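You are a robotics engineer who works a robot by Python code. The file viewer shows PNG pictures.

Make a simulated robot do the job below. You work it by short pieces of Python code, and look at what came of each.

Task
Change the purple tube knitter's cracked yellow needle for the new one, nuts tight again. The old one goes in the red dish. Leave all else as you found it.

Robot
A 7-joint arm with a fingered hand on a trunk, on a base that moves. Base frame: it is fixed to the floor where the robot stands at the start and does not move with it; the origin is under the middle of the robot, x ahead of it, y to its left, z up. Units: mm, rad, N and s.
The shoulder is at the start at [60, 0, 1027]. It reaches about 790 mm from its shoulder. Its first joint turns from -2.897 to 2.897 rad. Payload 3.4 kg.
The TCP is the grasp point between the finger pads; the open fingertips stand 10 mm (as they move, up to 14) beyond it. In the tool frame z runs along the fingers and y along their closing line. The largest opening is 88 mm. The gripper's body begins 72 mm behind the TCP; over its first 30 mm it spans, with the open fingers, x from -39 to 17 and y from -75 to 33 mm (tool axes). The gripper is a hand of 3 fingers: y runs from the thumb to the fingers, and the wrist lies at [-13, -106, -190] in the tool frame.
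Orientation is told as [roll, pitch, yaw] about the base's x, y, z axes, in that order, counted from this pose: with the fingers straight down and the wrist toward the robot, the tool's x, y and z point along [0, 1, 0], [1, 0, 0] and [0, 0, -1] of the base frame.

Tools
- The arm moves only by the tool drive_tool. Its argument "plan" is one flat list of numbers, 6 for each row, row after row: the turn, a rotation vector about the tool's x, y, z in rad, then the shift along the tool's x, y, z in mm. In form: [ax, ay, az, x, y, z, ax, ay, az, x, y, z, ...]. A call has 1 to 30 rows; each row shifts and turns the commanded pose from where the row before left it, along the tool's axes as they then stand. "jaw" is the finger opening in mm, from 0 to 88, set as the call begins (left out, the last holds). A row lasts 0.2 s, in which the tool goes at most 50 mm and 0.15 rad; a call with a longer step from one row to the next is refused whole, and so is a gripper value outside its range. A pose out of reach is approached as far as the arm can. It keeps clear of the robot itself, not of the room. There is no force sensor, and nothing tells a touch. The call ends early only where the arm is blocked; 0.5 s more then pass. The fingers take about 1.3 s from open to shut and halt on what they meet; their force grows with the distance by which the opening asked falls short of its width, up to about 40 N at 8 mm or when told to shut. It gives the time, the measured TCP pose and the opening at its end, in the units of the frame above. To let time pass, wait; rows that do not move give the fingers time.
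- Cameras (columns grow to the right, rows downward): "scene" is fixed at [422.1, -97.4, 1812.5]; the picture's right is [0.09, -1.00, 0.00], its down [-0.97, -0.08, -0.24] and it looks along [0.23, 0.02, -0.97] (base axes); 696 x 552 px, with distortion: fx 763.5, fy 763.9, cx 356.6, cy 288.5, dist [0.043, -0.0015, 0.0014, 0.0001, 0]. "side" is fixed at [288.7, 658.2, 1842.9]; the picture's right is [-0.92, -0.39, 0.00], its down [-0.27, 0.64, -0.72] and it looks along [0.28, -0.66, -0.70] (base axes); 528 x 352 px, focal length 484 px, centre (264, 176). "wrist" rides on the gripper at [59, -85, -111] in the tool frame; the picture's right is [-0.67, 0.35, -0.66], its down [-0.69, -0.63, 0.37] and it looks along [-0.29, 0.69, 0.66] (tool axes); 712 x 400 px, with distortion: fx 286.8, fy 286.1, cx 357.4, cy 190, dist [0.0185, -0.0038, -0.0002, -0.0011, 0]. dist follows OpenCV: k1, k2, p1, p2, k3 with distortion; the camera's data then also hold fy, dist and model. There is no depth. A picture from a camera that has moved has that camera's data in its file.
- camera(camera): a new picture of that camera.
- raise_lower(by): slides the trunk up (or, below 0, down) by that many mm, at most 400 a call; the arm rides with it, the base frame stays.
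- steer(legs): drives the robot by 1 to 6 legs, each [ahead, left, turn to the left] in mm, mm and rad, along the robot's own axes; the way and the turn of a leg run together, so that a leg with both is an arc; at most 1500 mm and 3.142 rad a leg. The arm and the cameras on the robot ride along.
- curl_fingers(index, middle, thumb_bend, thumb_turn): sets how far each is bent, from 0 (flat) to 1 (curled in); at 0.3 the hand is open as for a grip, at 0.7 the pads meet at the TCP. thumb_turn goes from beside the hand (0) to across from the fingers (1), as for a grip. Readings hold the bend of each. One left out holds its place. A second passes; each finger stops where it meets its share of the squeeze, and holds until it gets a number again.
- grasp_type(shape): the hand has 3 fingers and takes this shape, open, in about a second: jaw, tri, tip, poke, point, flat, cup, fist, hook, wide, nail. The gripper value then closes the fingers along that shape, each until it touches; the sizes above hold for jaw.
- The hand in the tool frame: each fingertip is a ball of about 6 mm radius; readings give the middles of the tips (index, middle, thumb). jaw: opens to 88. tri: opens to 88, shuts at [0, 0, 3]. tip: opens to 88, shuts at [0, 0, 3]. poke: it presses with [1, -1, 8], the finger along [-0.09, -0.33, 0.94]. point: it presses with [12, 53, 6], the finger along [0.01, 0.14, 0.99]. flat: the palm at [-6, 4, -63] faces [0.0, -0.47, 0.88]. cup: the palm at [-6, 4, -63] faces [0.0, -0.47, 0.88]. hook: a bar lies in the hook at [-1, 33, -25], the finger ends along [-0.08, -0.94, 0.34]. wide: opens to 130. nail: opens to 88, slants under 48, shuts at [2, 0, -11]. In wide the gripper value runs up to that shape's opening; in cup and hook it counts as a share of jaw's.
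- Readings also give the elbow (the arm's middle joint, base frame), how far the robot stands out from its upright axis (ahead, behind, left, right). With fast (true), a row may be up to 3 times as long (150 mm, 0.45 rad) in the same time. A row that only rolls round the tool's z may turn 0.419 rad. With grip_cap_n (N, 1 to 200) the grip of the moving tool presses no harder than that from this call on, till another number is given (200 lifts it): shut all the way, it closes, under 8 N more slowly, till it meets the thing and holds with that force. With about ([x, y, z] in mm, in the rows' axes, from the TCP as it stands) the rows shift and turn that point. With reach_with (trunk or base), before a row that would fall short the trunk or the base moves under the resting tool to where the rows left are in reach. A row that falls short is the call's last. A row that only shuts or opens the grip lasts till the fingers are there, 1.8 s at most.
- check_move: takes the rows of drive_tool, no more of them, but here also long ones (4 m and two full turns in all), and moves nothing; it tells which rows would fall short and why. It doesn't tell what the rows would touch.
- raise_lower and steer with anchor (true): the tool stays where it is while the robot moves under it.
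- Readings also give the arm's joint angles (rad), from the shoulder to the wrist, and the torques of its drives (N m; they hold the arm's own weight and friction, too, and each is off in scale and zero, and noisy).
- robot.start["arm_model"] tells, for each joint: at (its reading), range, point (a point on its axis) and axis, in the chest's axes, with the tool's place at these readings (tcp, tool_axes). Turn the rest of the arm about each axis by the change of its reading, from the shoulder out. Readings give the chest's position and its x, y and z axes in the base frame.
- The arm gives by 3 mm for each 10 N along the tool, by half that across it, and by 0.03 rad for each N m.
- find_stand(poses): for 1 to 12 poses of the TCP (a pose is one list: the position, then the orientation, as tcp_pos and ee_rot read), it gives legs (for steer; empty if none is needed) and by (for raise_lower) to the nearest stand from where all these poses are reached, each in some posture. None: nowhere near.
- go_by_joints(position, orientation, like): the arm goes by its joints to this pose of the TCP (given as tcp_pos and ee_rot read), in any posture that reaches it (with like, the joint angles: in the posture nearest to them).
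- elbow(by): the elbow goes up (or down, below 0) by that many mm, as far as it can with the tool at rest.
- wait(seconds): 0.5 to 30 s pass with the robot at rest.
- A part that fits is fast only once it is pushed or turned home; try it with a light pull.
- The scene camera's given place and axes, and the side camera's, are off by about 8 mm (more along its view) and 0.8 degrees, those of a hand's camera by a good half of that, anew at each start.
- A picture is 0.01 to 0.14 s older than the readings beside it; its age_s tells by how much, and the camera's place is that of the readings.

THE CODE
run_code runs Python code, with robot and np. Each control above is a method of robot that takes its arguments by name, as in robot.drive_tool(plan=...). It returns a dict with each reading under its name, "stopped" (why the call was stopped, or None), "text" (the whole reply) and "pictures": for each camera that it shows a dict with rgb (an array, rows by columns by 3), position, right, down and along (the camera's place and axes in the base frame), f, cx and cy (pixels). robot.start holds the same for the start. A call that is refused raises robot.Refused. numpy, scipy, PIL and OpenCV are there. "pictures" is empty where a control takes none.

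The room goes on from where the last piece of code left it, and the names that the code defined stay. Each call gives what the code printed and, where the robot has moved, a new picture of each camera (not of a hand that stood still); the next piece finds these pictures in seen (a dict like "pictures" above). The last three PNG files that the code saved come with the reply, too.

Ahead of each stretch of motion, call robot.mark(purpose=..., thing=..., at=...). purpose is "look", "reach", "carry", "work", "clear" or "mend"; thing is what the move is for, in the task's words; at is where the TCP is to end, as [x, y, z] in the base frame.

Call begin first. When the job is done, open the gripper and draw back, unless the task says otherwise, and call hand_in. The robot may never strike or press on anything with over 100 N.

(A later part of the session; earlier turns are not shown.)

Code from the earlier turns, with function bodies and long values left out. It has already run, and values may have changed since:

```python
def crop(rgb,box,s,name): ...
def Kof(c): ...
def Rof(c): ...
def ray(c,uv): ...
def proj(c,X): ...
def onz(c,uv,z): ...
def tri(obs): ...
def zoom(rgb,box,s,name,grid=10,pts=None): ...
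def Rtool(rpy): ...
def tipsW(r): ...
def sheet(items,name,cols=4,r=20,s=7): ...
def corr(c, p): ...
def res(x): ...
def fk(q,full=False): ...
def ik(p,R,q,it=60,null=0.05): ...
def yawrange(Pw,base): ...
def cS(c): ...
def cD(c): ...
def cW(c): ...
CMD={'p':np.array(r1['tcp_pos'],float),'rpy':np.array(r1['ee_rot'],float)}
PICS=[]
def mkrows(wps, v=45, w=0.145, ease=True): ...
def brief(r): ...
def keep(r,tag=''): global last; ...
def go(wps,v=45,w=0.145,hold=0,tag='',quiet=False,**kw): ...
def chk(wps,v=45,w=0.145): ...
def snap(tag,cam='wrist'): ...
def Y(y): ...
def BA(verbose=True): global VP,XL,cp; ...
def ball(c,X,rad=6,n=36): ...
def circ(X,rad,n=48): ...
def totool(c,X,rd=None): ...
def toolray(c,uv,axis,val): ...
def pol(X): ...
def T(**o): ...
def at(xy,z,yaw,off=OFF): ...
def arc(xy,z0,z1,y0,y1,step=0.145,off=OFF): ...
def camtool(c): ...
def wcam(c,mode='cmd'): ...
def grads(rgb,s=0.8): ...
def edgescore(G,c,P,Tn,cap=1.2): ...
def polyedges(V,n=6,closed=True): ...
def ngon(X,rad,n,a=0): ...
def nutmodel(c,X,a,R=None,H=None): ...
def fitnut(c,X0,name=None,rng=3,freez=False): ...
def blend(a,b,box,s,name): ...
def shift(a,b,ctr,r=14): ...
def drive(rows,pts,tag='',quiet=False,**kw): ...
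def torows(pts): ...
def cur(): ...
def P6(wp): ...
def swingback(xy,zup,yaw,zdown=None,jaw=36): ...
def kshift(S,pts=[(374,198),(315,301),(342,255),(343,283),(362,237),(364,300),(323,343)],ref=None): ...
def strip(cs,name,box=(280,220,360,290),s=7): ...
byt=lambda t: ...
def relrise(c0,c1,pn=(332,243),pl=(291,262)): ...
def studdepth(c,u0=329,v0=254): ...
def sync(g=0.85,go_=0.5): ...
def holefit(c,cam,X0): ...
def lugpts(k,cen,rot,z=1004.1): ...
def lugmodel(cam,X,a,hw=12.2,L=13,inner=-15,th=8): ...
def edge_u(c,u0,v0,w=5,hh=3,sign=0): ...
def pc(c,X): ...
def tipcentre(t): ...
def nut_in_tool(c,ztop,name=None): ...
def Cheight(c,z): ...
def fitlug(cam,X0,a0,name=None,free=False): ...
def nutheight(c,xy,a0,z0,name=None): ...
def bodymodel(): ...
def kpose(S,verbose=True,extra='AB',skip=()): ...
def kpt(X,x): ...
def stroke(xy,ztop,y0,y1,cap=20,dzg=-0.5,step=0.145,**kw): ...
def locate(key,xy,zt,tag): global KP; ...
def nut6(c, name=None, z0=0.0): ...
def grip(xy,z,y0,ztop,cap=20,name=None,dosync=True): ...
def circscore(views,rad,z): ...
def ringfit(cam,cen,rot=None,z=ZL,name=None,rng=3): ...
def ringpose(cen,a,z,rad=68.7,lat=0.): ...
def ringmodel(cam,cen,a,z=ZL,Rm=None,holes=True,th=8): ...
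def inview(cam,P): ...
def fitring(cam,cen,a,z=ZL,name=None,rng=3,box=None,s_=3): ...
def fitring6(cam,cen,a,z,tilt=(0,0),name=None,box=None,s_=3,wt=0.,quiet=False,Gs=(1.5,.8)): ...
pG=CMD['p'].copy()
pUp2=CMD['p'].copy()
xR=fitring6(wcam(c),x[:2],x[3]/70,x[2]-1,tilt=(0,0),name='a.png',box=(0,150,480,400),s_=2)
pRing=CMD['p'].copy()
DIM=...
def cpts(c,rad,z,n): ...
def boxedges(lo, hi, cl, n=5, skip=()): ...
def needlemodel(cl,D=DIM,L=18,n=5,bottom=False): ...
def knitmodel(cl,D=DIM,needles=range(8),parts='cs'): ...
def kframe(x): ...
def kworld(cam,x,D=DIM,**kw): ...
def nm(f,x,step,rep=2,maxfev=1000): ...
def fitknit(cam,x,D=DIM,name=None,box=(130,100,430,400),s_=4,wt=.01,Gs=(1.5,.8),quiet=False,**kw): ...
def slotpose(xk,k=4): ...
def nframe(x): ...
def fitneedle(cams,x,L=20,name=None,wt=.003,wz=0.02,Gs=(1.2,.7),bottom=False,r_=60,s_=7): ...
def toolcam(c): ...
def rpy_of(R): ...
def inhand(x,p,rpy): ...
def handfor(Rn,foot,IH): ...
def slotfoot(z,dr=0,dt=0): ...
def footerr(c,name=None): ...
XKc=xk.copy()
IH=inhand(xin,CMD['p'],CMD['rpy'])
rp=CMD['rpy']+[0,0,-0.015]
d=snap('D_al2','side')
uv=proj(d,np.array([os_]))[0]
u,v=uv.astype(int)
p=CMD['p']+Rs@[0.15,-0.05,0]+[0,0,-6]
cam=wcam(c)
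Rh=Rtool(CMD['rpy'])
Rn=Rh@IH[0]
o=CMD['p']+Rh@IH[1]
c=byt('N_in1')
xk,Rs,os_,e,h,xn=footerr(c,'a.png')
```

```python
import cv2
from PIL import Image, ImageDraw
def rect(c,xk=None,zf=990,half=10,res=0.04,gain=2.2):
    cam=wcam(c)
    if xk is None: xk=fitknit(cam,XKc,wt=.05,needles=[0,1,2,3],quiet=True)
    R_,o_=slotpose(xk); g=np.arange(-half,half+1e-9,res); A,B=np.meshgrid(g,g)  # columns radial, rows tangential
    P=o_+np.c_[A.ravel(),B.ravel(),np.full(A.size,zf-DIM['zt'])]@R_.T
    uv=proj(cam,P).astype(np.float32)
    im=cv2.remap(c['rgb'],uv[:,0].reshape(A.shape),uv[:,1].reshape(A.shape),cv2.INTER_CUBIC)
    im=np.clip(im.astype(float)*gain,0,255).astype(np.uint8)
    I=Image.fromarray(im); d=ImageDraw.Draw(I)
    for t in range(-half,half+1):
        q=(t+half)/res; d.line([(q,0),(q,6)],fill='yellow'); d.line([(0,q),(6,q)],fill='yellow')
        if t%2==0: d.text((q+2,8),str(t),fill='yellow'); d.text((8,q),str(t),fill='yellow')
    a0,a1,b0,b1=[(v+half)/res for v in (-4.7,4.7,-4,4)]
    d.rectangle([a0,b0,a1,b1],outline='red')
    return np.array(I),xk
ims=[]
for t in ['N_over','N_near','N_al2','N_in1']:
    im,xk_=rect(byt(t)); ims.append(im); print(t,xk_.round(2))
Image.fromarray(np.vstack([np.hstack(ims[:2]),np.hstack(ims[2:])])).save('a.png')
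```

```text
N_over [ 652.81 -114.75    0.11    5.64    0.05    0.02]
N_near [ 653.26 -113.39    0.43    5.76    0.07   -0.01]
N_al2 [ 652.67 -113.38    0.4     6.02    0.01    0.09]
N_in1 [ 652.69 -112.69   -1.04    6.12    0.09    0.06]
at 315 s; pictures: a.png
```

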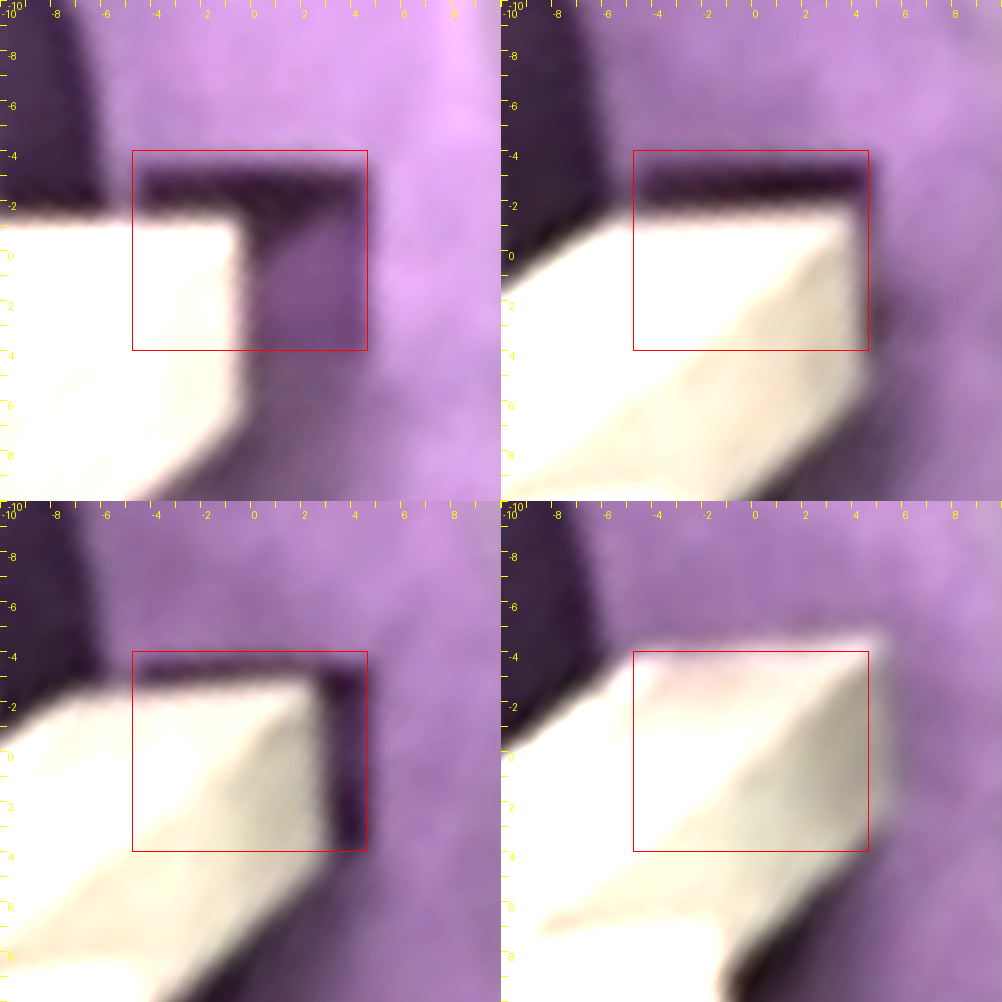

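```python
robot.mark(purpose='carry',thing='new needle',at=[616,-133,1012.5])
p0=CMD['p'].copy(); dv=Rs@[-1.05,0.95,0]
rp=CMD['rpy']+[0,0,0.02]
go([(p0+[0,0,2.2],CMD['rpy'],2.5),(p0+dv+[0,0,2.2],rp,1.5)],hold=1)
c=snap('N_al3'); im1,xk_=rect(c,gain=1.4); print(xk_.round(2))
im0,_=rect(byt('N_in1'),gain=1.4)
Image.fromarray(np.hstack([im0,im1])).save('a.png')
```

```text
t 315.3 tcp [616.7, -133.7, 1034.3] rot [0.003, -0.058, 0.394] err [-0.2 -0.8 -0.2] [-0.001  0.003 -0.002] gap 5.0 stop None
[ 652.94 -113.07   -0.09    6.04    0.03   -0.02]
at 315 s; pictures: scene, wrist, side, a.png
```

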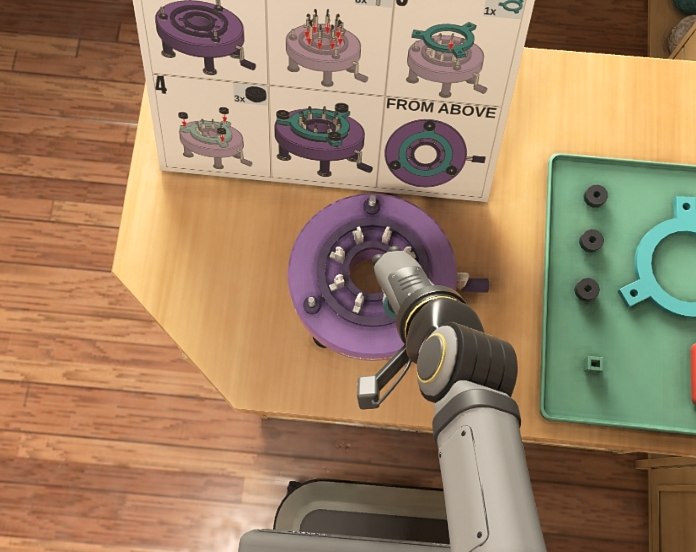

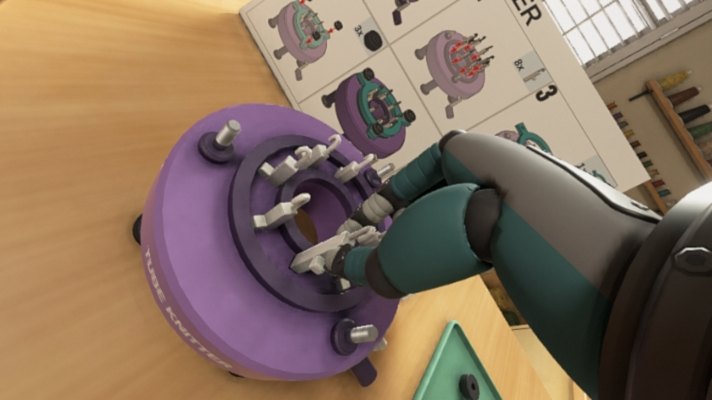

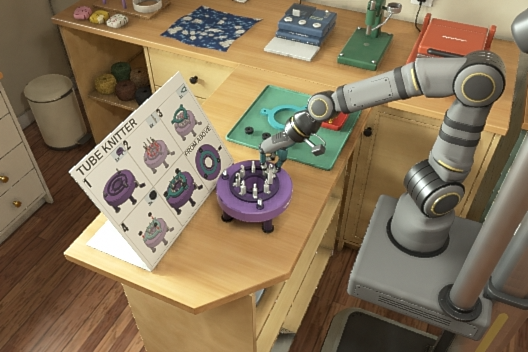

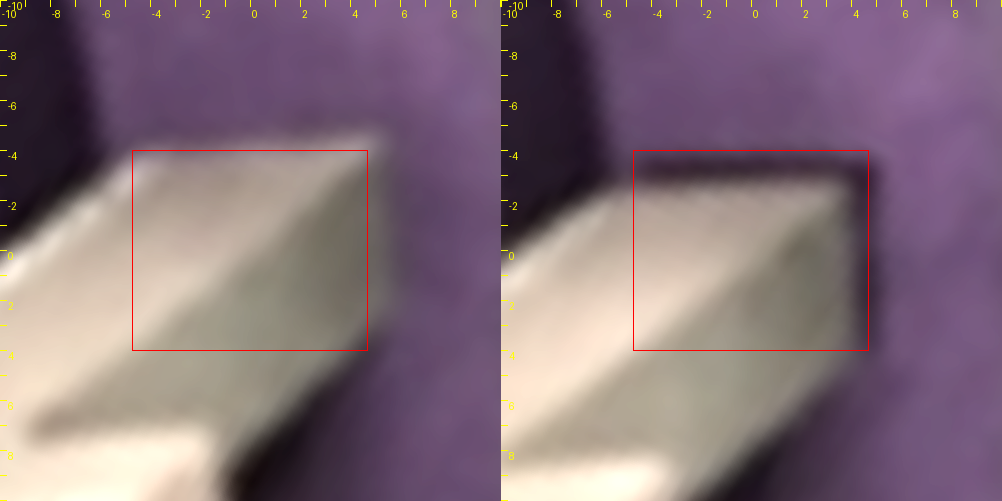

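```python
go([(CMD['p']+Rs@[-0.1,0.05,0]+[0,0,-5],CMD['rpy'])],v=2.0,hold=1)
c=snap('N_in2'); im1,xk_=rect(c,gain=1.4); print(xk_.round(2), last['joint torques'].round(2))
Image.fromarray(im1).save('a.png')
zoom(c['rgb'],(270,215,375,300),11,'b.png',grid=5)
```

```text
t 316.4 tcp [617.2, -132.8, 1028.6] rot [0.001, -0.058, 0.397] err [ 0.2  0.1 -0.9] [-0.003  0.003  0.001] gap 5.0 stop None
Traceback (most recent call last):
  File "code94", line 2, in <module>
    c=snap('N_in2'); im1,xk_=rect(c,gain=1.4); print(xk_.round(2), last['joint torques'].round(2))
                                                                   ^^^^^^^^^^^^^^^^^^^^^^^^^^^
AttributeError: 'list' object has no attribute 'round'. Did you mean: 'count'?
at 316 s; pictures: scene, wrist, side
```

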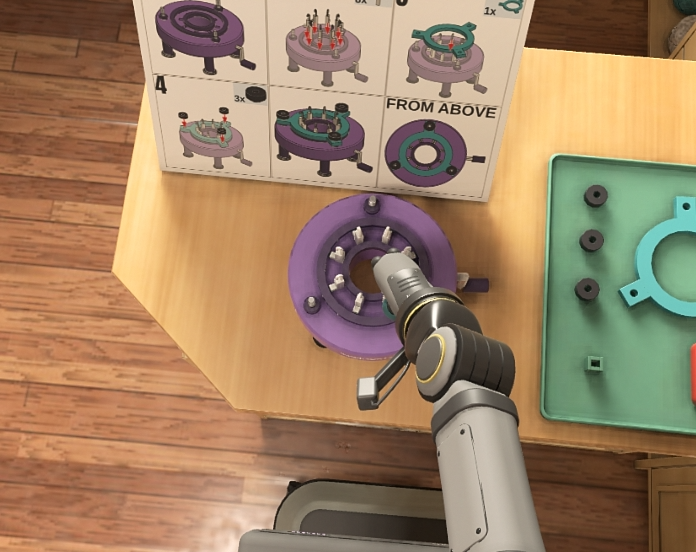

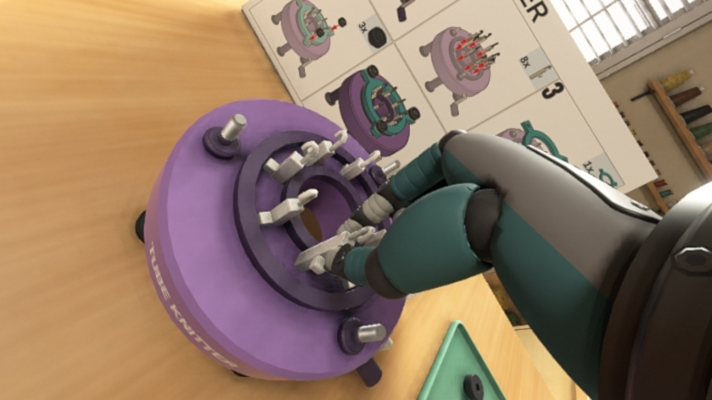

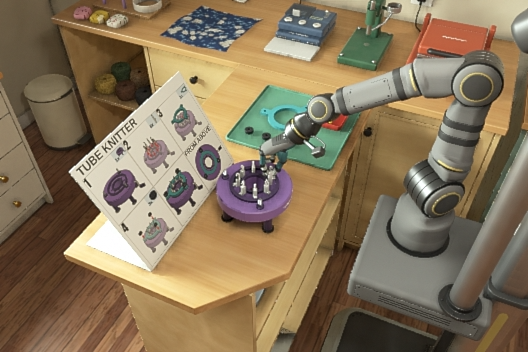

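```python
print(xk_.round(2), np.round(last['joint torques'],2))
Image.fromarray(im1).save('a.png')
zoom(c['rgb'],(270,215,375,300),11,'b.png',grid=5)
cam=wcam(c)
Rh=Rtool(CMD['rpy']); Rn=Rh@IH[0]; o=CMD['p']+Rh@IH[1]
print('pred',o.round(2),'slot',slotpose(xk_)[1].round(2))
x=fitneedle([cam],np.r_[o,np.arctan2(Rn[1,0],Rn[0,0])*8,0,0],L=38,wz=.05,wt=.001)
print(CMD)
for t in ['Y_low','Y_grip']: print(t,byt(t)['cmd'])
```

```text
[ 653.42 -113.46    0.6     5.82   -0.     -0.01] [-0.4  -1.88  1.19 -6.26  0.16 -0.28 -0.03]
pred [ 619.41 -131.94 1032.41] slot [ 618.07 -131.68 1015.07]
needle [ 619.17 -132.02 1032.37] az -149.6 tilt [0.1 1.9] score 0.602
{'p': array([ 617.048, -132.87 , 1029.493]), 'rpy': array([ 0.004, -0.061,  0.396])}
Y_low (array([ 616.655, -131.253, 1012.6  ]), array([0.   , 0.   , 0.478]))
Y_grip (array([ 616.655, -131.253, 1012.6  ]), array([0.   , 0.   , 0.478]))
at 316 s; pictures: a.png, b.png
```

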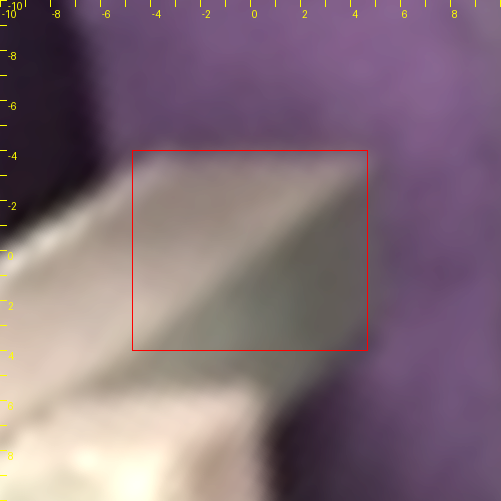

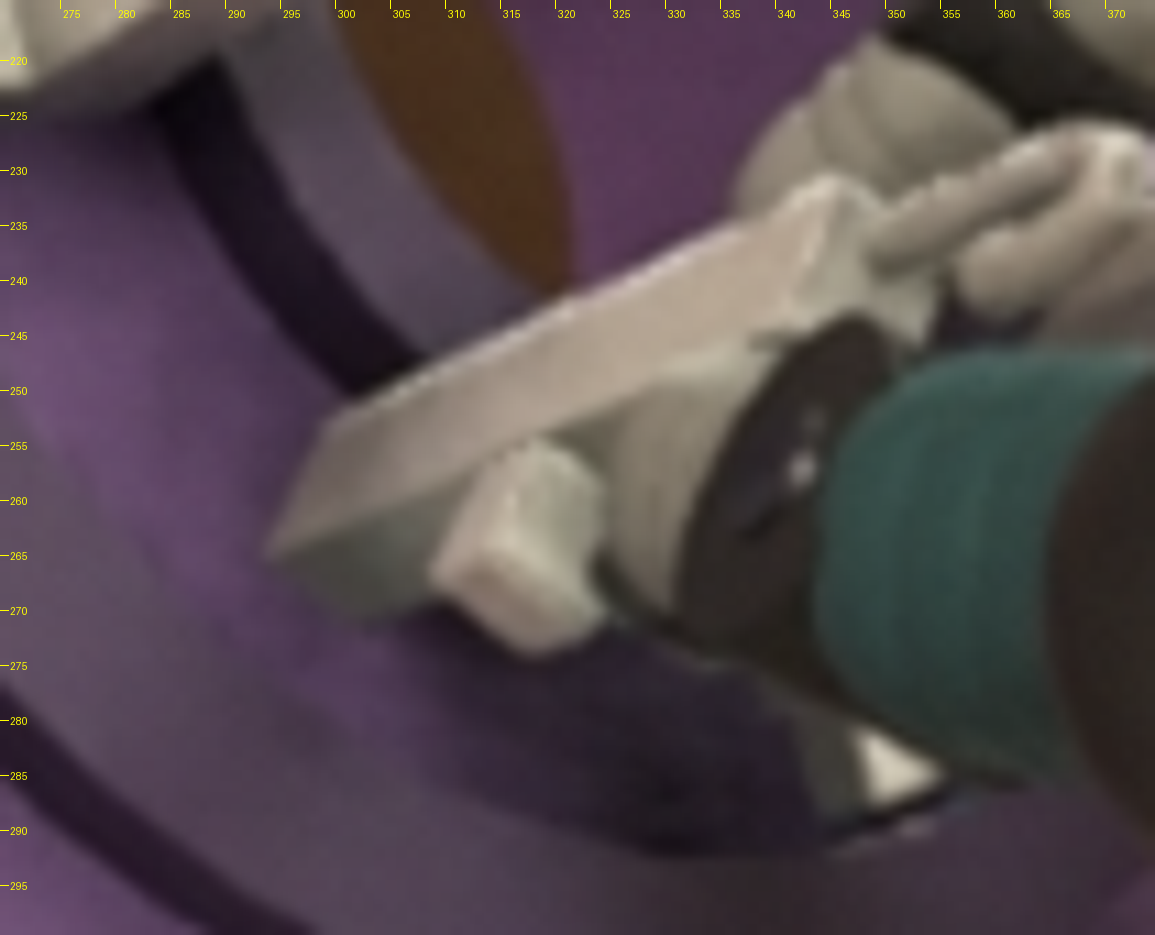

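```python
p=CMD['p'].copy(); p[:2]+=[-0.3,0.1]; p[2]=1012.5
go([(p,CMD['rpy'])],v=4.0,hold=1)
c=snap('N_in3'); im1,xk_=rect(c,gain=1.4,half=14,res=.05); print(xk_.round(2), np.round(last['joint torques'],2))
Image.fromarray(im1).save('a.png')
zoom(c['rgb'],(270,185,395,300),9,'b.png',grid=10)
```

```text
t 317.9 tcp [616.3, -133.1, 1012.0] rot [0.001, -0.058, 0.397] err [-0.4 -0.3 -0.5] [-0.003  0.003  0.001] gap 5.0 stop None
[ 652.92 -112.81    0.55    5.51    0.01    0.04] [-0.17 -1.53  0.7  -5.75  0.12 -0.15 -0.08]
at 318 s; pictures: scene, wrist, side, a.png, b.png
```

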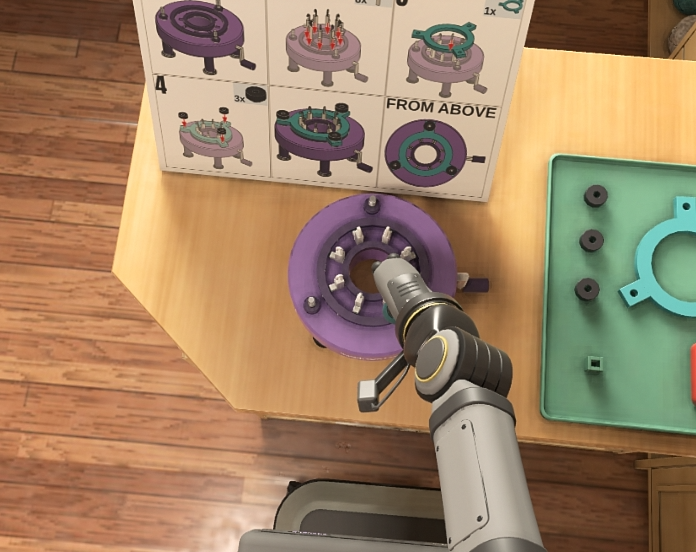

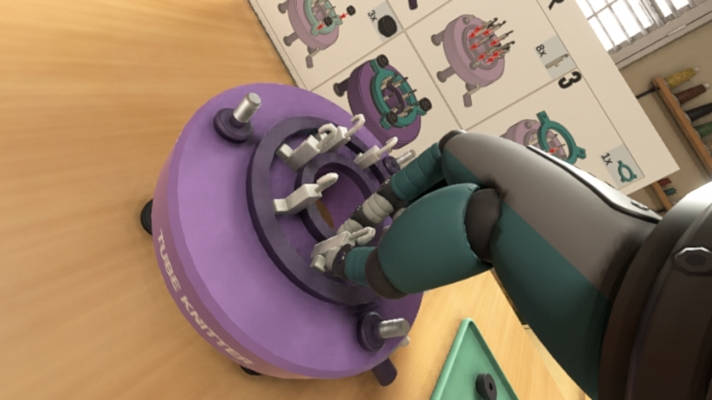

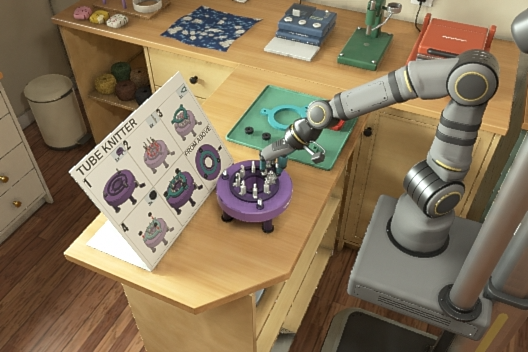

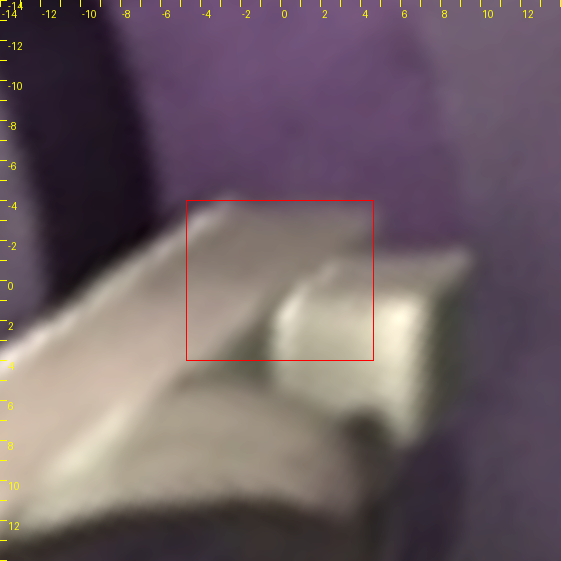

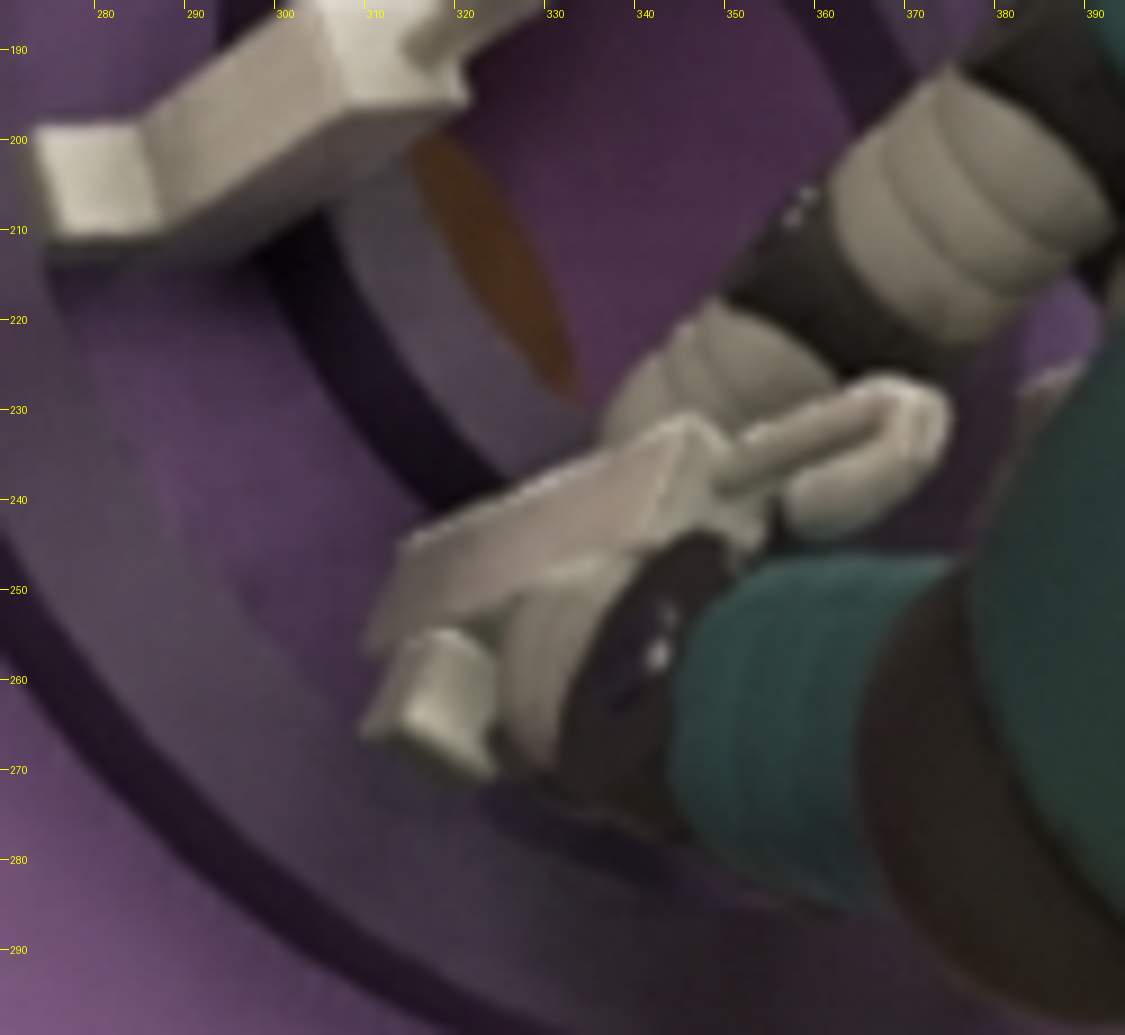

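```python
robot.mark(purpose='work',thing='new needle',at=[616.7,-132.8,1008])
p=CMD['p'].copy(); p[2]=1007.3
go([(p,CMD['rpy'])],v=2.6,hold=1)
c=snap('N_in4'); im1,xk_=rect(c,gain=1.4,half=14,res=.05); print(xk_.round(2), np.round(last['joint torques'],2))
im0,xk0=rect(byt('Y_low'),gain=1.4,half=14,res=.05); print(xk0.round(2))
Image.fromarray(np.hstack([im0,im1])).save('a.png')
zoom(c['rgb'],(270,185,395,300),9,'b.png',grid=10)
```

```text
t 318.8 tcp [617.0, -133.8, 1009.4] rot [0.003, -0.059, 0.395] err [ 0.3 -1.   2.1] [-0.001  0.002 -0.001] gap 5.1 stop None
[ 653.13 -112.92   -1.47    5.6     0.04    0.06] [-0.2  -0.41  0.55 -3.01 -0.04  0.19 -0.05]
[ 652.33 -112.03    0.35    5.67    0.04    0.03]
at 319 s; pictures: scene, wrist, side, a.png, b.png
```

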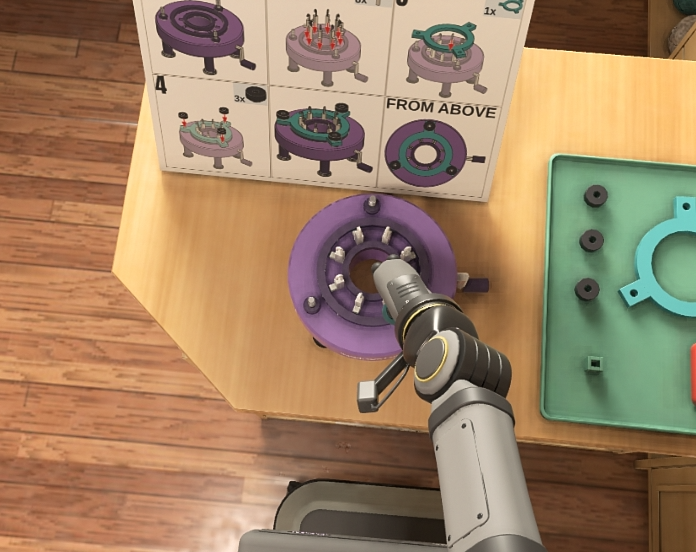

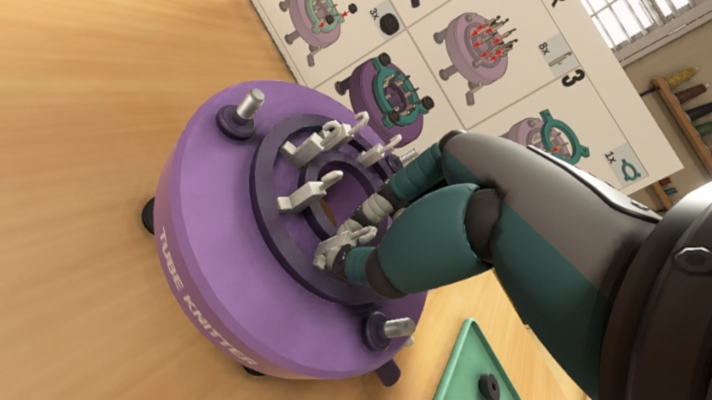

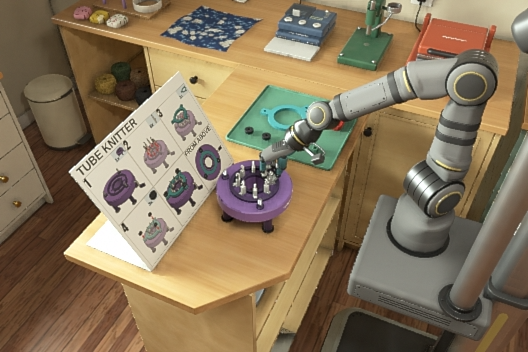

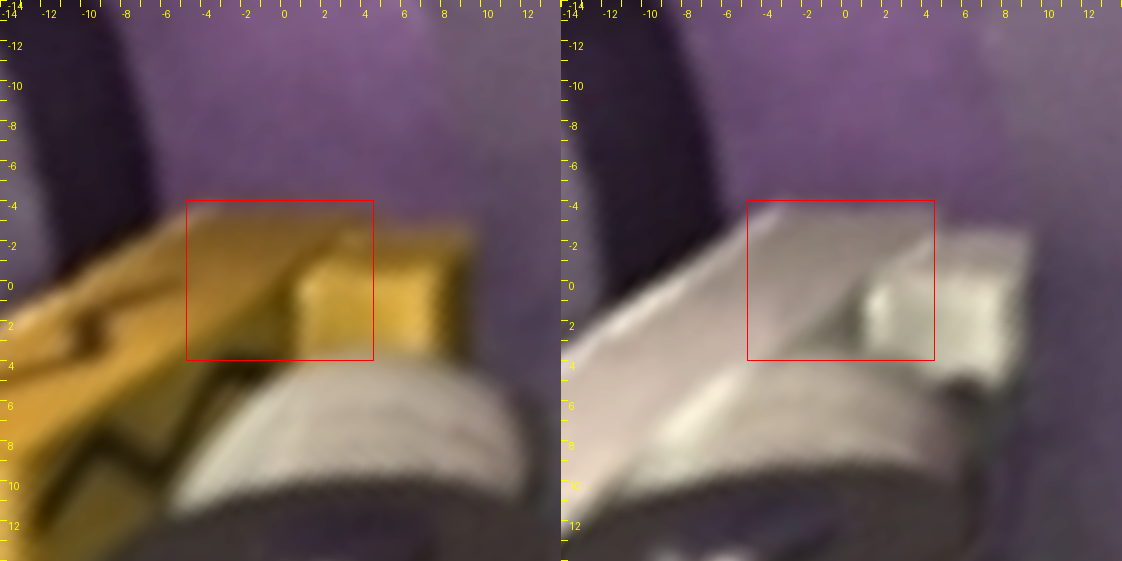

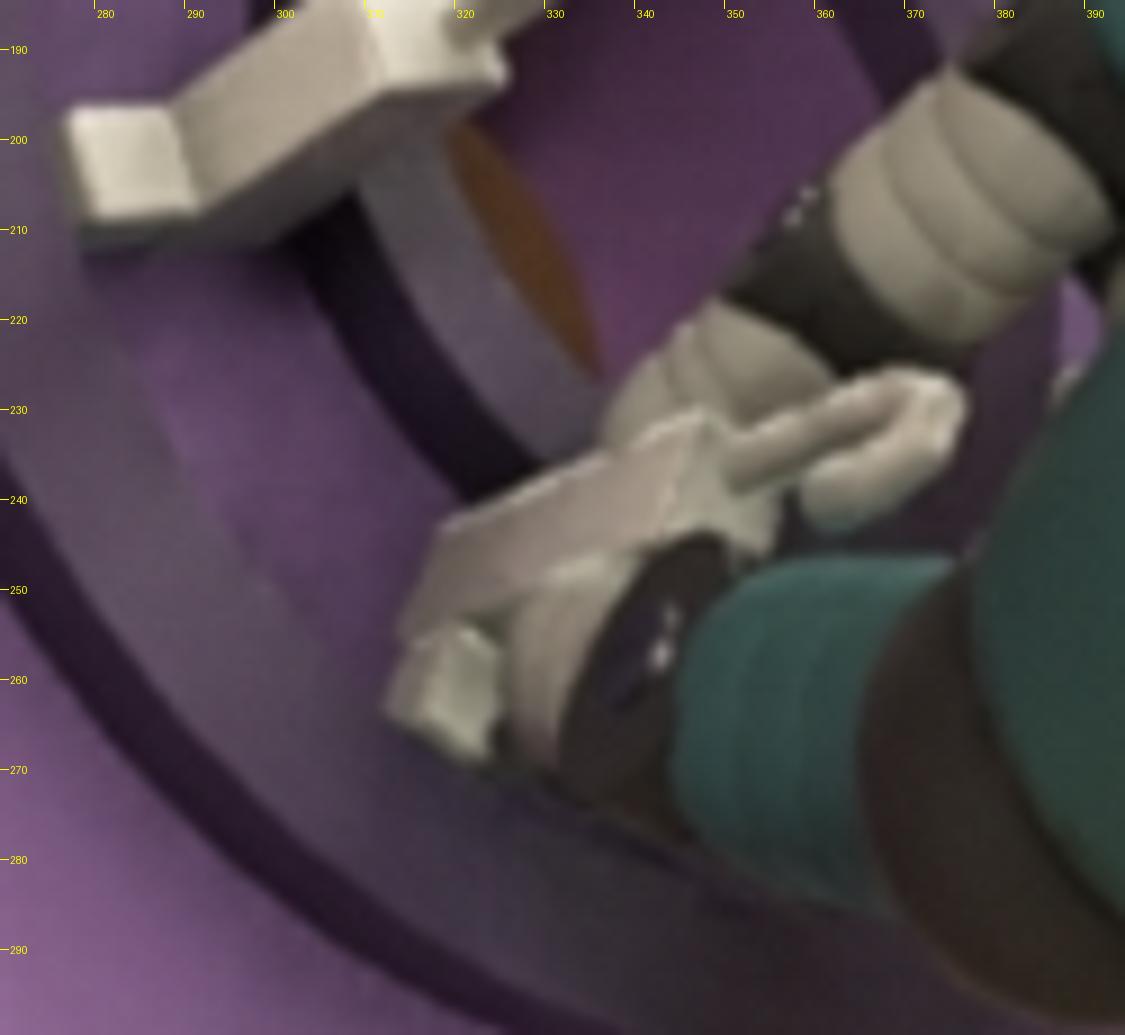

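```python
robot.mark(purpose='clear',thing='new needle',at=[617,-133,1075])
p=CMD['p'].copy()
go([(p+[0,0,2.0],CMD['rpy'])],v=2.0,hold=2,jaw=19)
go([(p+[0,0,14],CMD['rpy'],7),(p+[0,0,38],CMD['rpy'],14),(p+[0,0,72],[0,0,0.3],25)])
c=snap('N_done'); cam=wcam(c)
xk_=fitknit(cam,XKc,wt=.05,needles=[0,1,2,3],name='a.png',box=(130,120,430,400))
R_,o_=slotpose(xk_)
x=fitneedle([cam],np.r_[o_,np.arctan2(R_[1,0],R_[0,0])*8,0,0],L=18,wz=.0,wt=.003); print(o_.round(2))
print(xR,pRing,pG,pUp2)
for t in ['R_up1','R_up2','R_up3','R_tray','R_down','R_parked']: print(t,byt(t)['cmd'])
print([p['tag'] for p in PICS[:-25]])
```

```text
t 320.0 tcp [614.8, -133.8, 1007.7] rot [0.002, -0.057, 0.396] err [-1.9 -1.  -1.6] [-0.002  0.004 -0.   ] gap 20.6 stop None
t 321.8 tcp [615.7, -135.6, 1078.2] rot [-0.003, 0.0, 0.299] err [-1.  -2.8 -1.1] [-0.003  0.    -0.001] gap 20.5 stop None
knit [ 653.08 -110.59    0.34] ang 4.52 tilt [ 0.   -0.01] score 0.829
needle [ 620.47 -129.52 1009.97] az -144.1 tilt [ 1.2 -0.8] score 0.785
[ 617.65 -128.66 1014.81]
[ 712.219 -501.434  914.131    0.995   -0.577   -0.766] [ 782.7 -500.   915. ] [ 722.17  -107.133 1004.8  ] [ 722.17  -107.133 1025.8  ]
R_up1 (array([ 722.17 , -107.133, 1010.8  ]), array([0.   , 0.   , 0.087]))
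R_up2 (array([ 722.17 , -107.133, 1025.8  ]), array([0.   , 0.   , 0.087]))
R_up3 (array([ 722.17 , -107.133, 1045.8  ]), array([0.   , 0.   , 0.087]))
R_tray (array([ 782.7, -500. ,  930. ]), array([0., 0., 0.]))
R_down (array([ 782.7, -500. ,  915. ]), array([0., 0., 0.]))
R_parked (array([ 782.7, -500. ,  915. ]), array([0., 0., 0.]))
['C_way', 'C_above', 'C_low', 'C_grip', 'C_t1', 'C_t2', 'C_low2', 'C_g2', 'C_t3', 'C_pull', 'C_low3', 'C_low4', 'C_low5', 'C_low6', 'C_low7', 'grip', 'C_low8', 'grip', 'mid', 'C_end', 'C_pull2', 'C_off', 'C_tray', 'C_down', 'C_parked', 'B_low0', 'grip', 'B_t1', 'B_low1', 'grip', 'B_low2', 'grip', 'B_low3', 'grip', 'B_low4', 'grip', 'B_end', 'B_pull', 'B_off', 'B_tray', 'B_parked', 'A_low0', 'grip', 'A_low1', 'grip', 'A_low2', 'grip', 'A_low3', 'grip', 'A_low4', 'grip', 'A_low5', 'grip', 'A_end', 'A_pull', 'A_off', 'A_tray', 'A_parked', 'R_above', 'R_mid', 'R_low', 'R_grip', 'R_up1', 'R_up2', 'R_up3', 'R_tray', 'R_down']
at 322 s; pictures: scene, wrist, side, a.png
```

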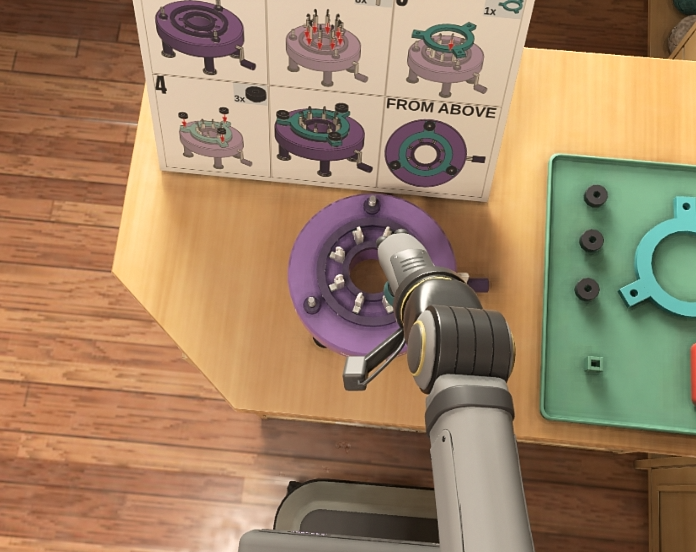

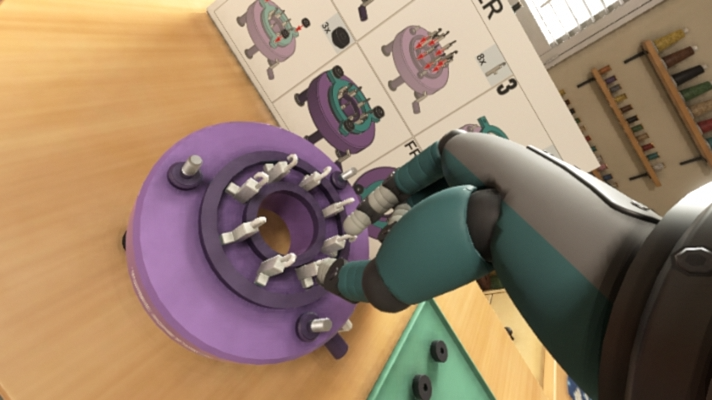

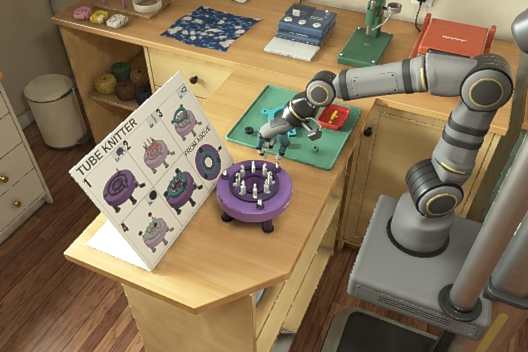

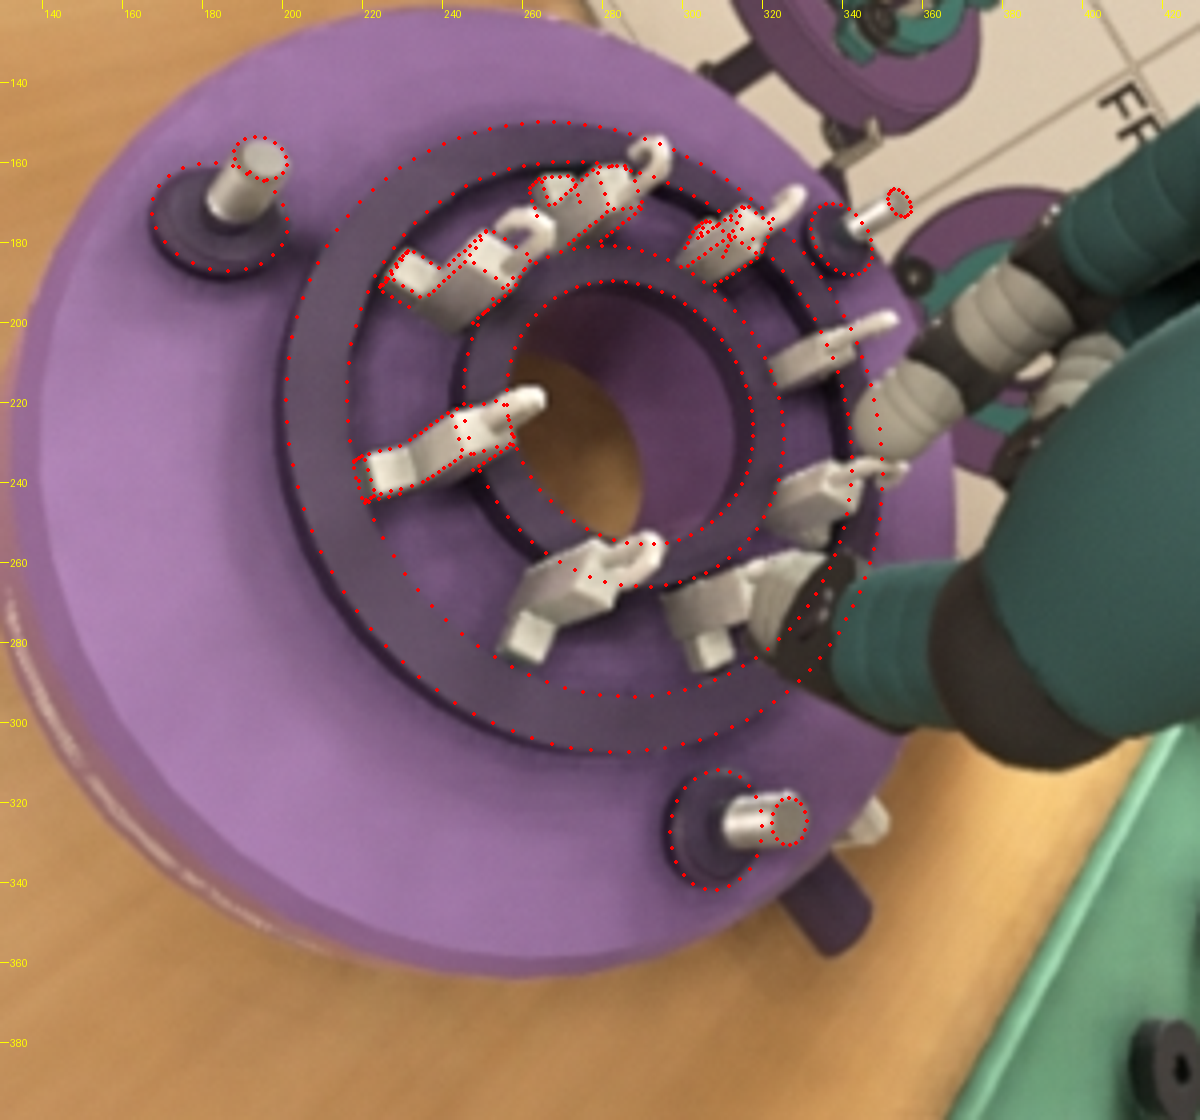

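```python
c=byt('N_done'); cam=wcam(c)
zoom(c['rgb'],(205,200,335,300),9,'a.png',grid=10,pts=proj(cam,kworld(cam,xk_,DIM,needles=[3,4,5],parts='')[0]))
zoom(c['rgb'],(205,200,335,300),9,'b.png',grid=10)
for t in ['R_above','R_mid','R_low','R_grip']: print(t,byt(t)['cmd'])
S=snap('S_open','scene'); print(kpose(S,extra=''))
```

```text
R_above (array([ 721.113, -107.665, 1044.   ]), array([0.   , 0.   , 0.084]))
R_mid (array([ 721.839, -107.812, 1022.   ]), array([0.   , 0.   , 0.087]))
R_low (array([ 722.17 , -107.133, 1004.8  ]), array([0.   , 0.   , 0.087]))
R_grip (array([ 722.17 , -107.133, 1004.8  ]), array([0.   , 0.   , 0.087]))
knitter 1 pts [-0.39  3.73] -0.88 rms 0.0
[-0.394  3.733 -0.015]
at 322 s; pictures: a.png, b.png
```

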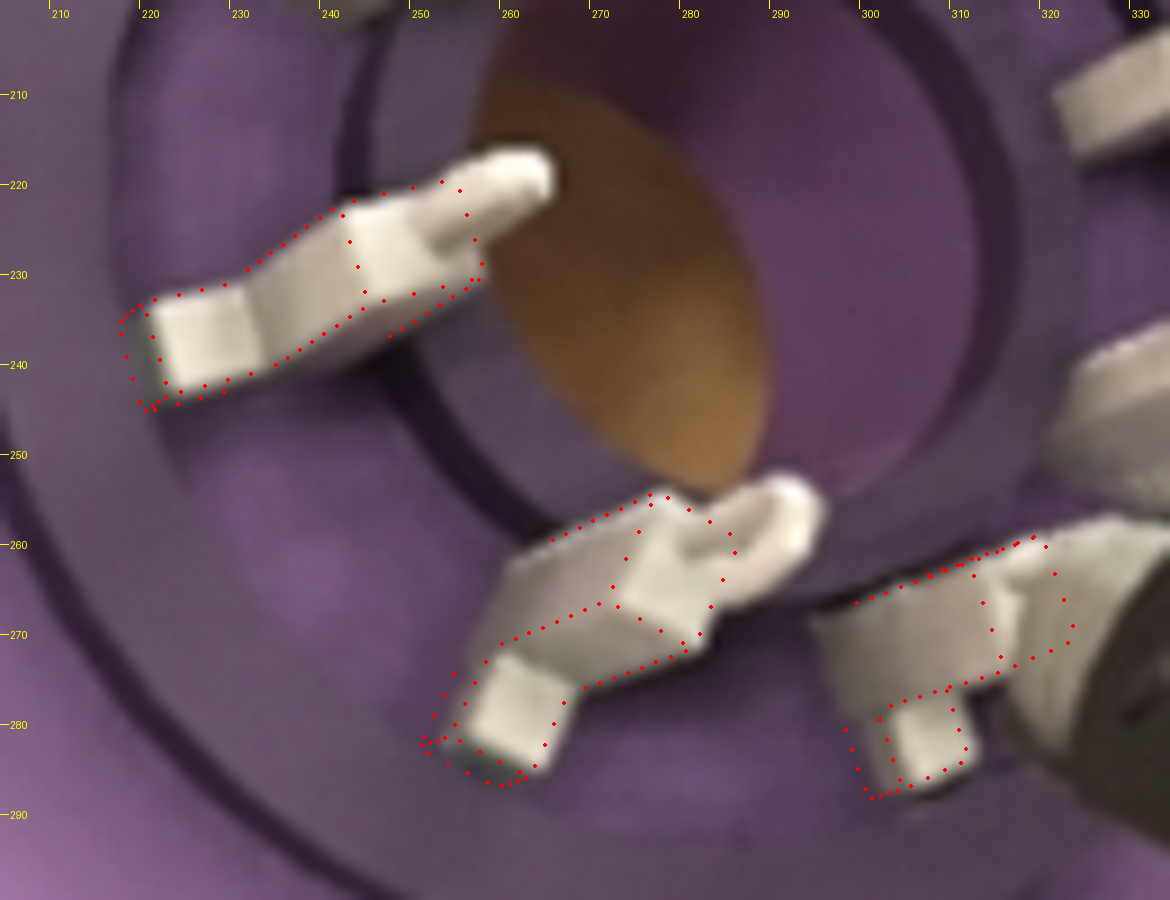

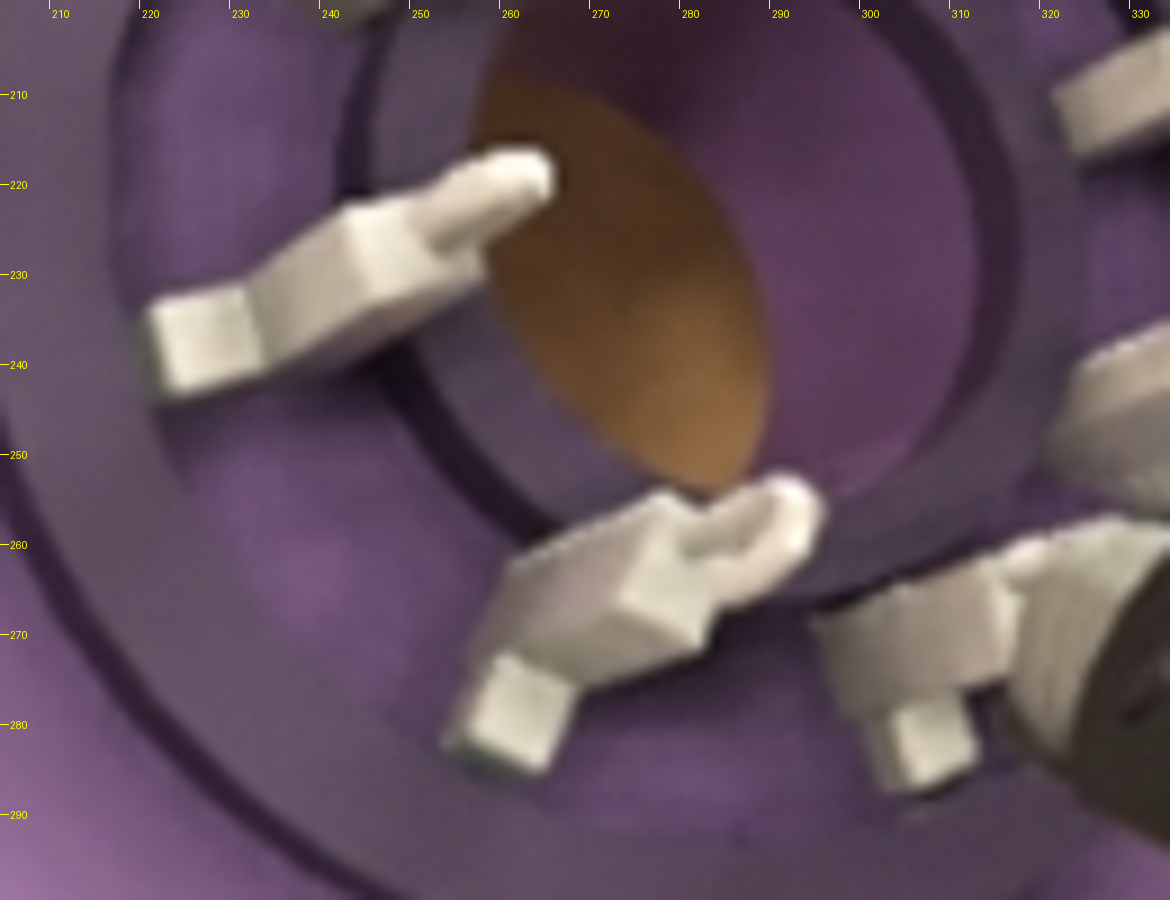

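```python
CMD['p']+=np.array([-0.5,-2.7,-0.4])
pr,rr=ringpose(xR[:2],xR[3]/70,914.2,rad=68.5,lat=0.8); print(pr,rr)
robot.mark(purpose='reach',thing='ring',at=[float(v) for v in pr])
r=robot.grasp_type(shape='jaw'); keep(r,'')
wps=[((660,-250,1075),Y(0.2)),((750,-440,1000),Y(0.05)),(pr+[-2,4,50],rr),(pr+[0,0,24],rr,15)]
go(wps,v=45,jaw=52)
c=snap('R2_above'); cam=wcam(c)
xR2=fitring6(cam,xR[:2],xR[3]/70,914.1,name='a.png',wt=.02)
```

```text
[ 780.701 -499.66   914.2  ] [0, 0, np.float64(0.014219996092855593)]
t 325.6 tcp [783.1, -498.5, 937.7] rot [0.001, 0.0, 0.015] err [ 2.4  1.2 -0.5] [0.001 0.    0.001] gap 52.9 stop None
ring6 [ 711.55 -502.73  914.31] ang 0.92 tilt [-0.04 -0.06] score 0.329
at 326 s; pictures: scene, wrist, side, a.png
```

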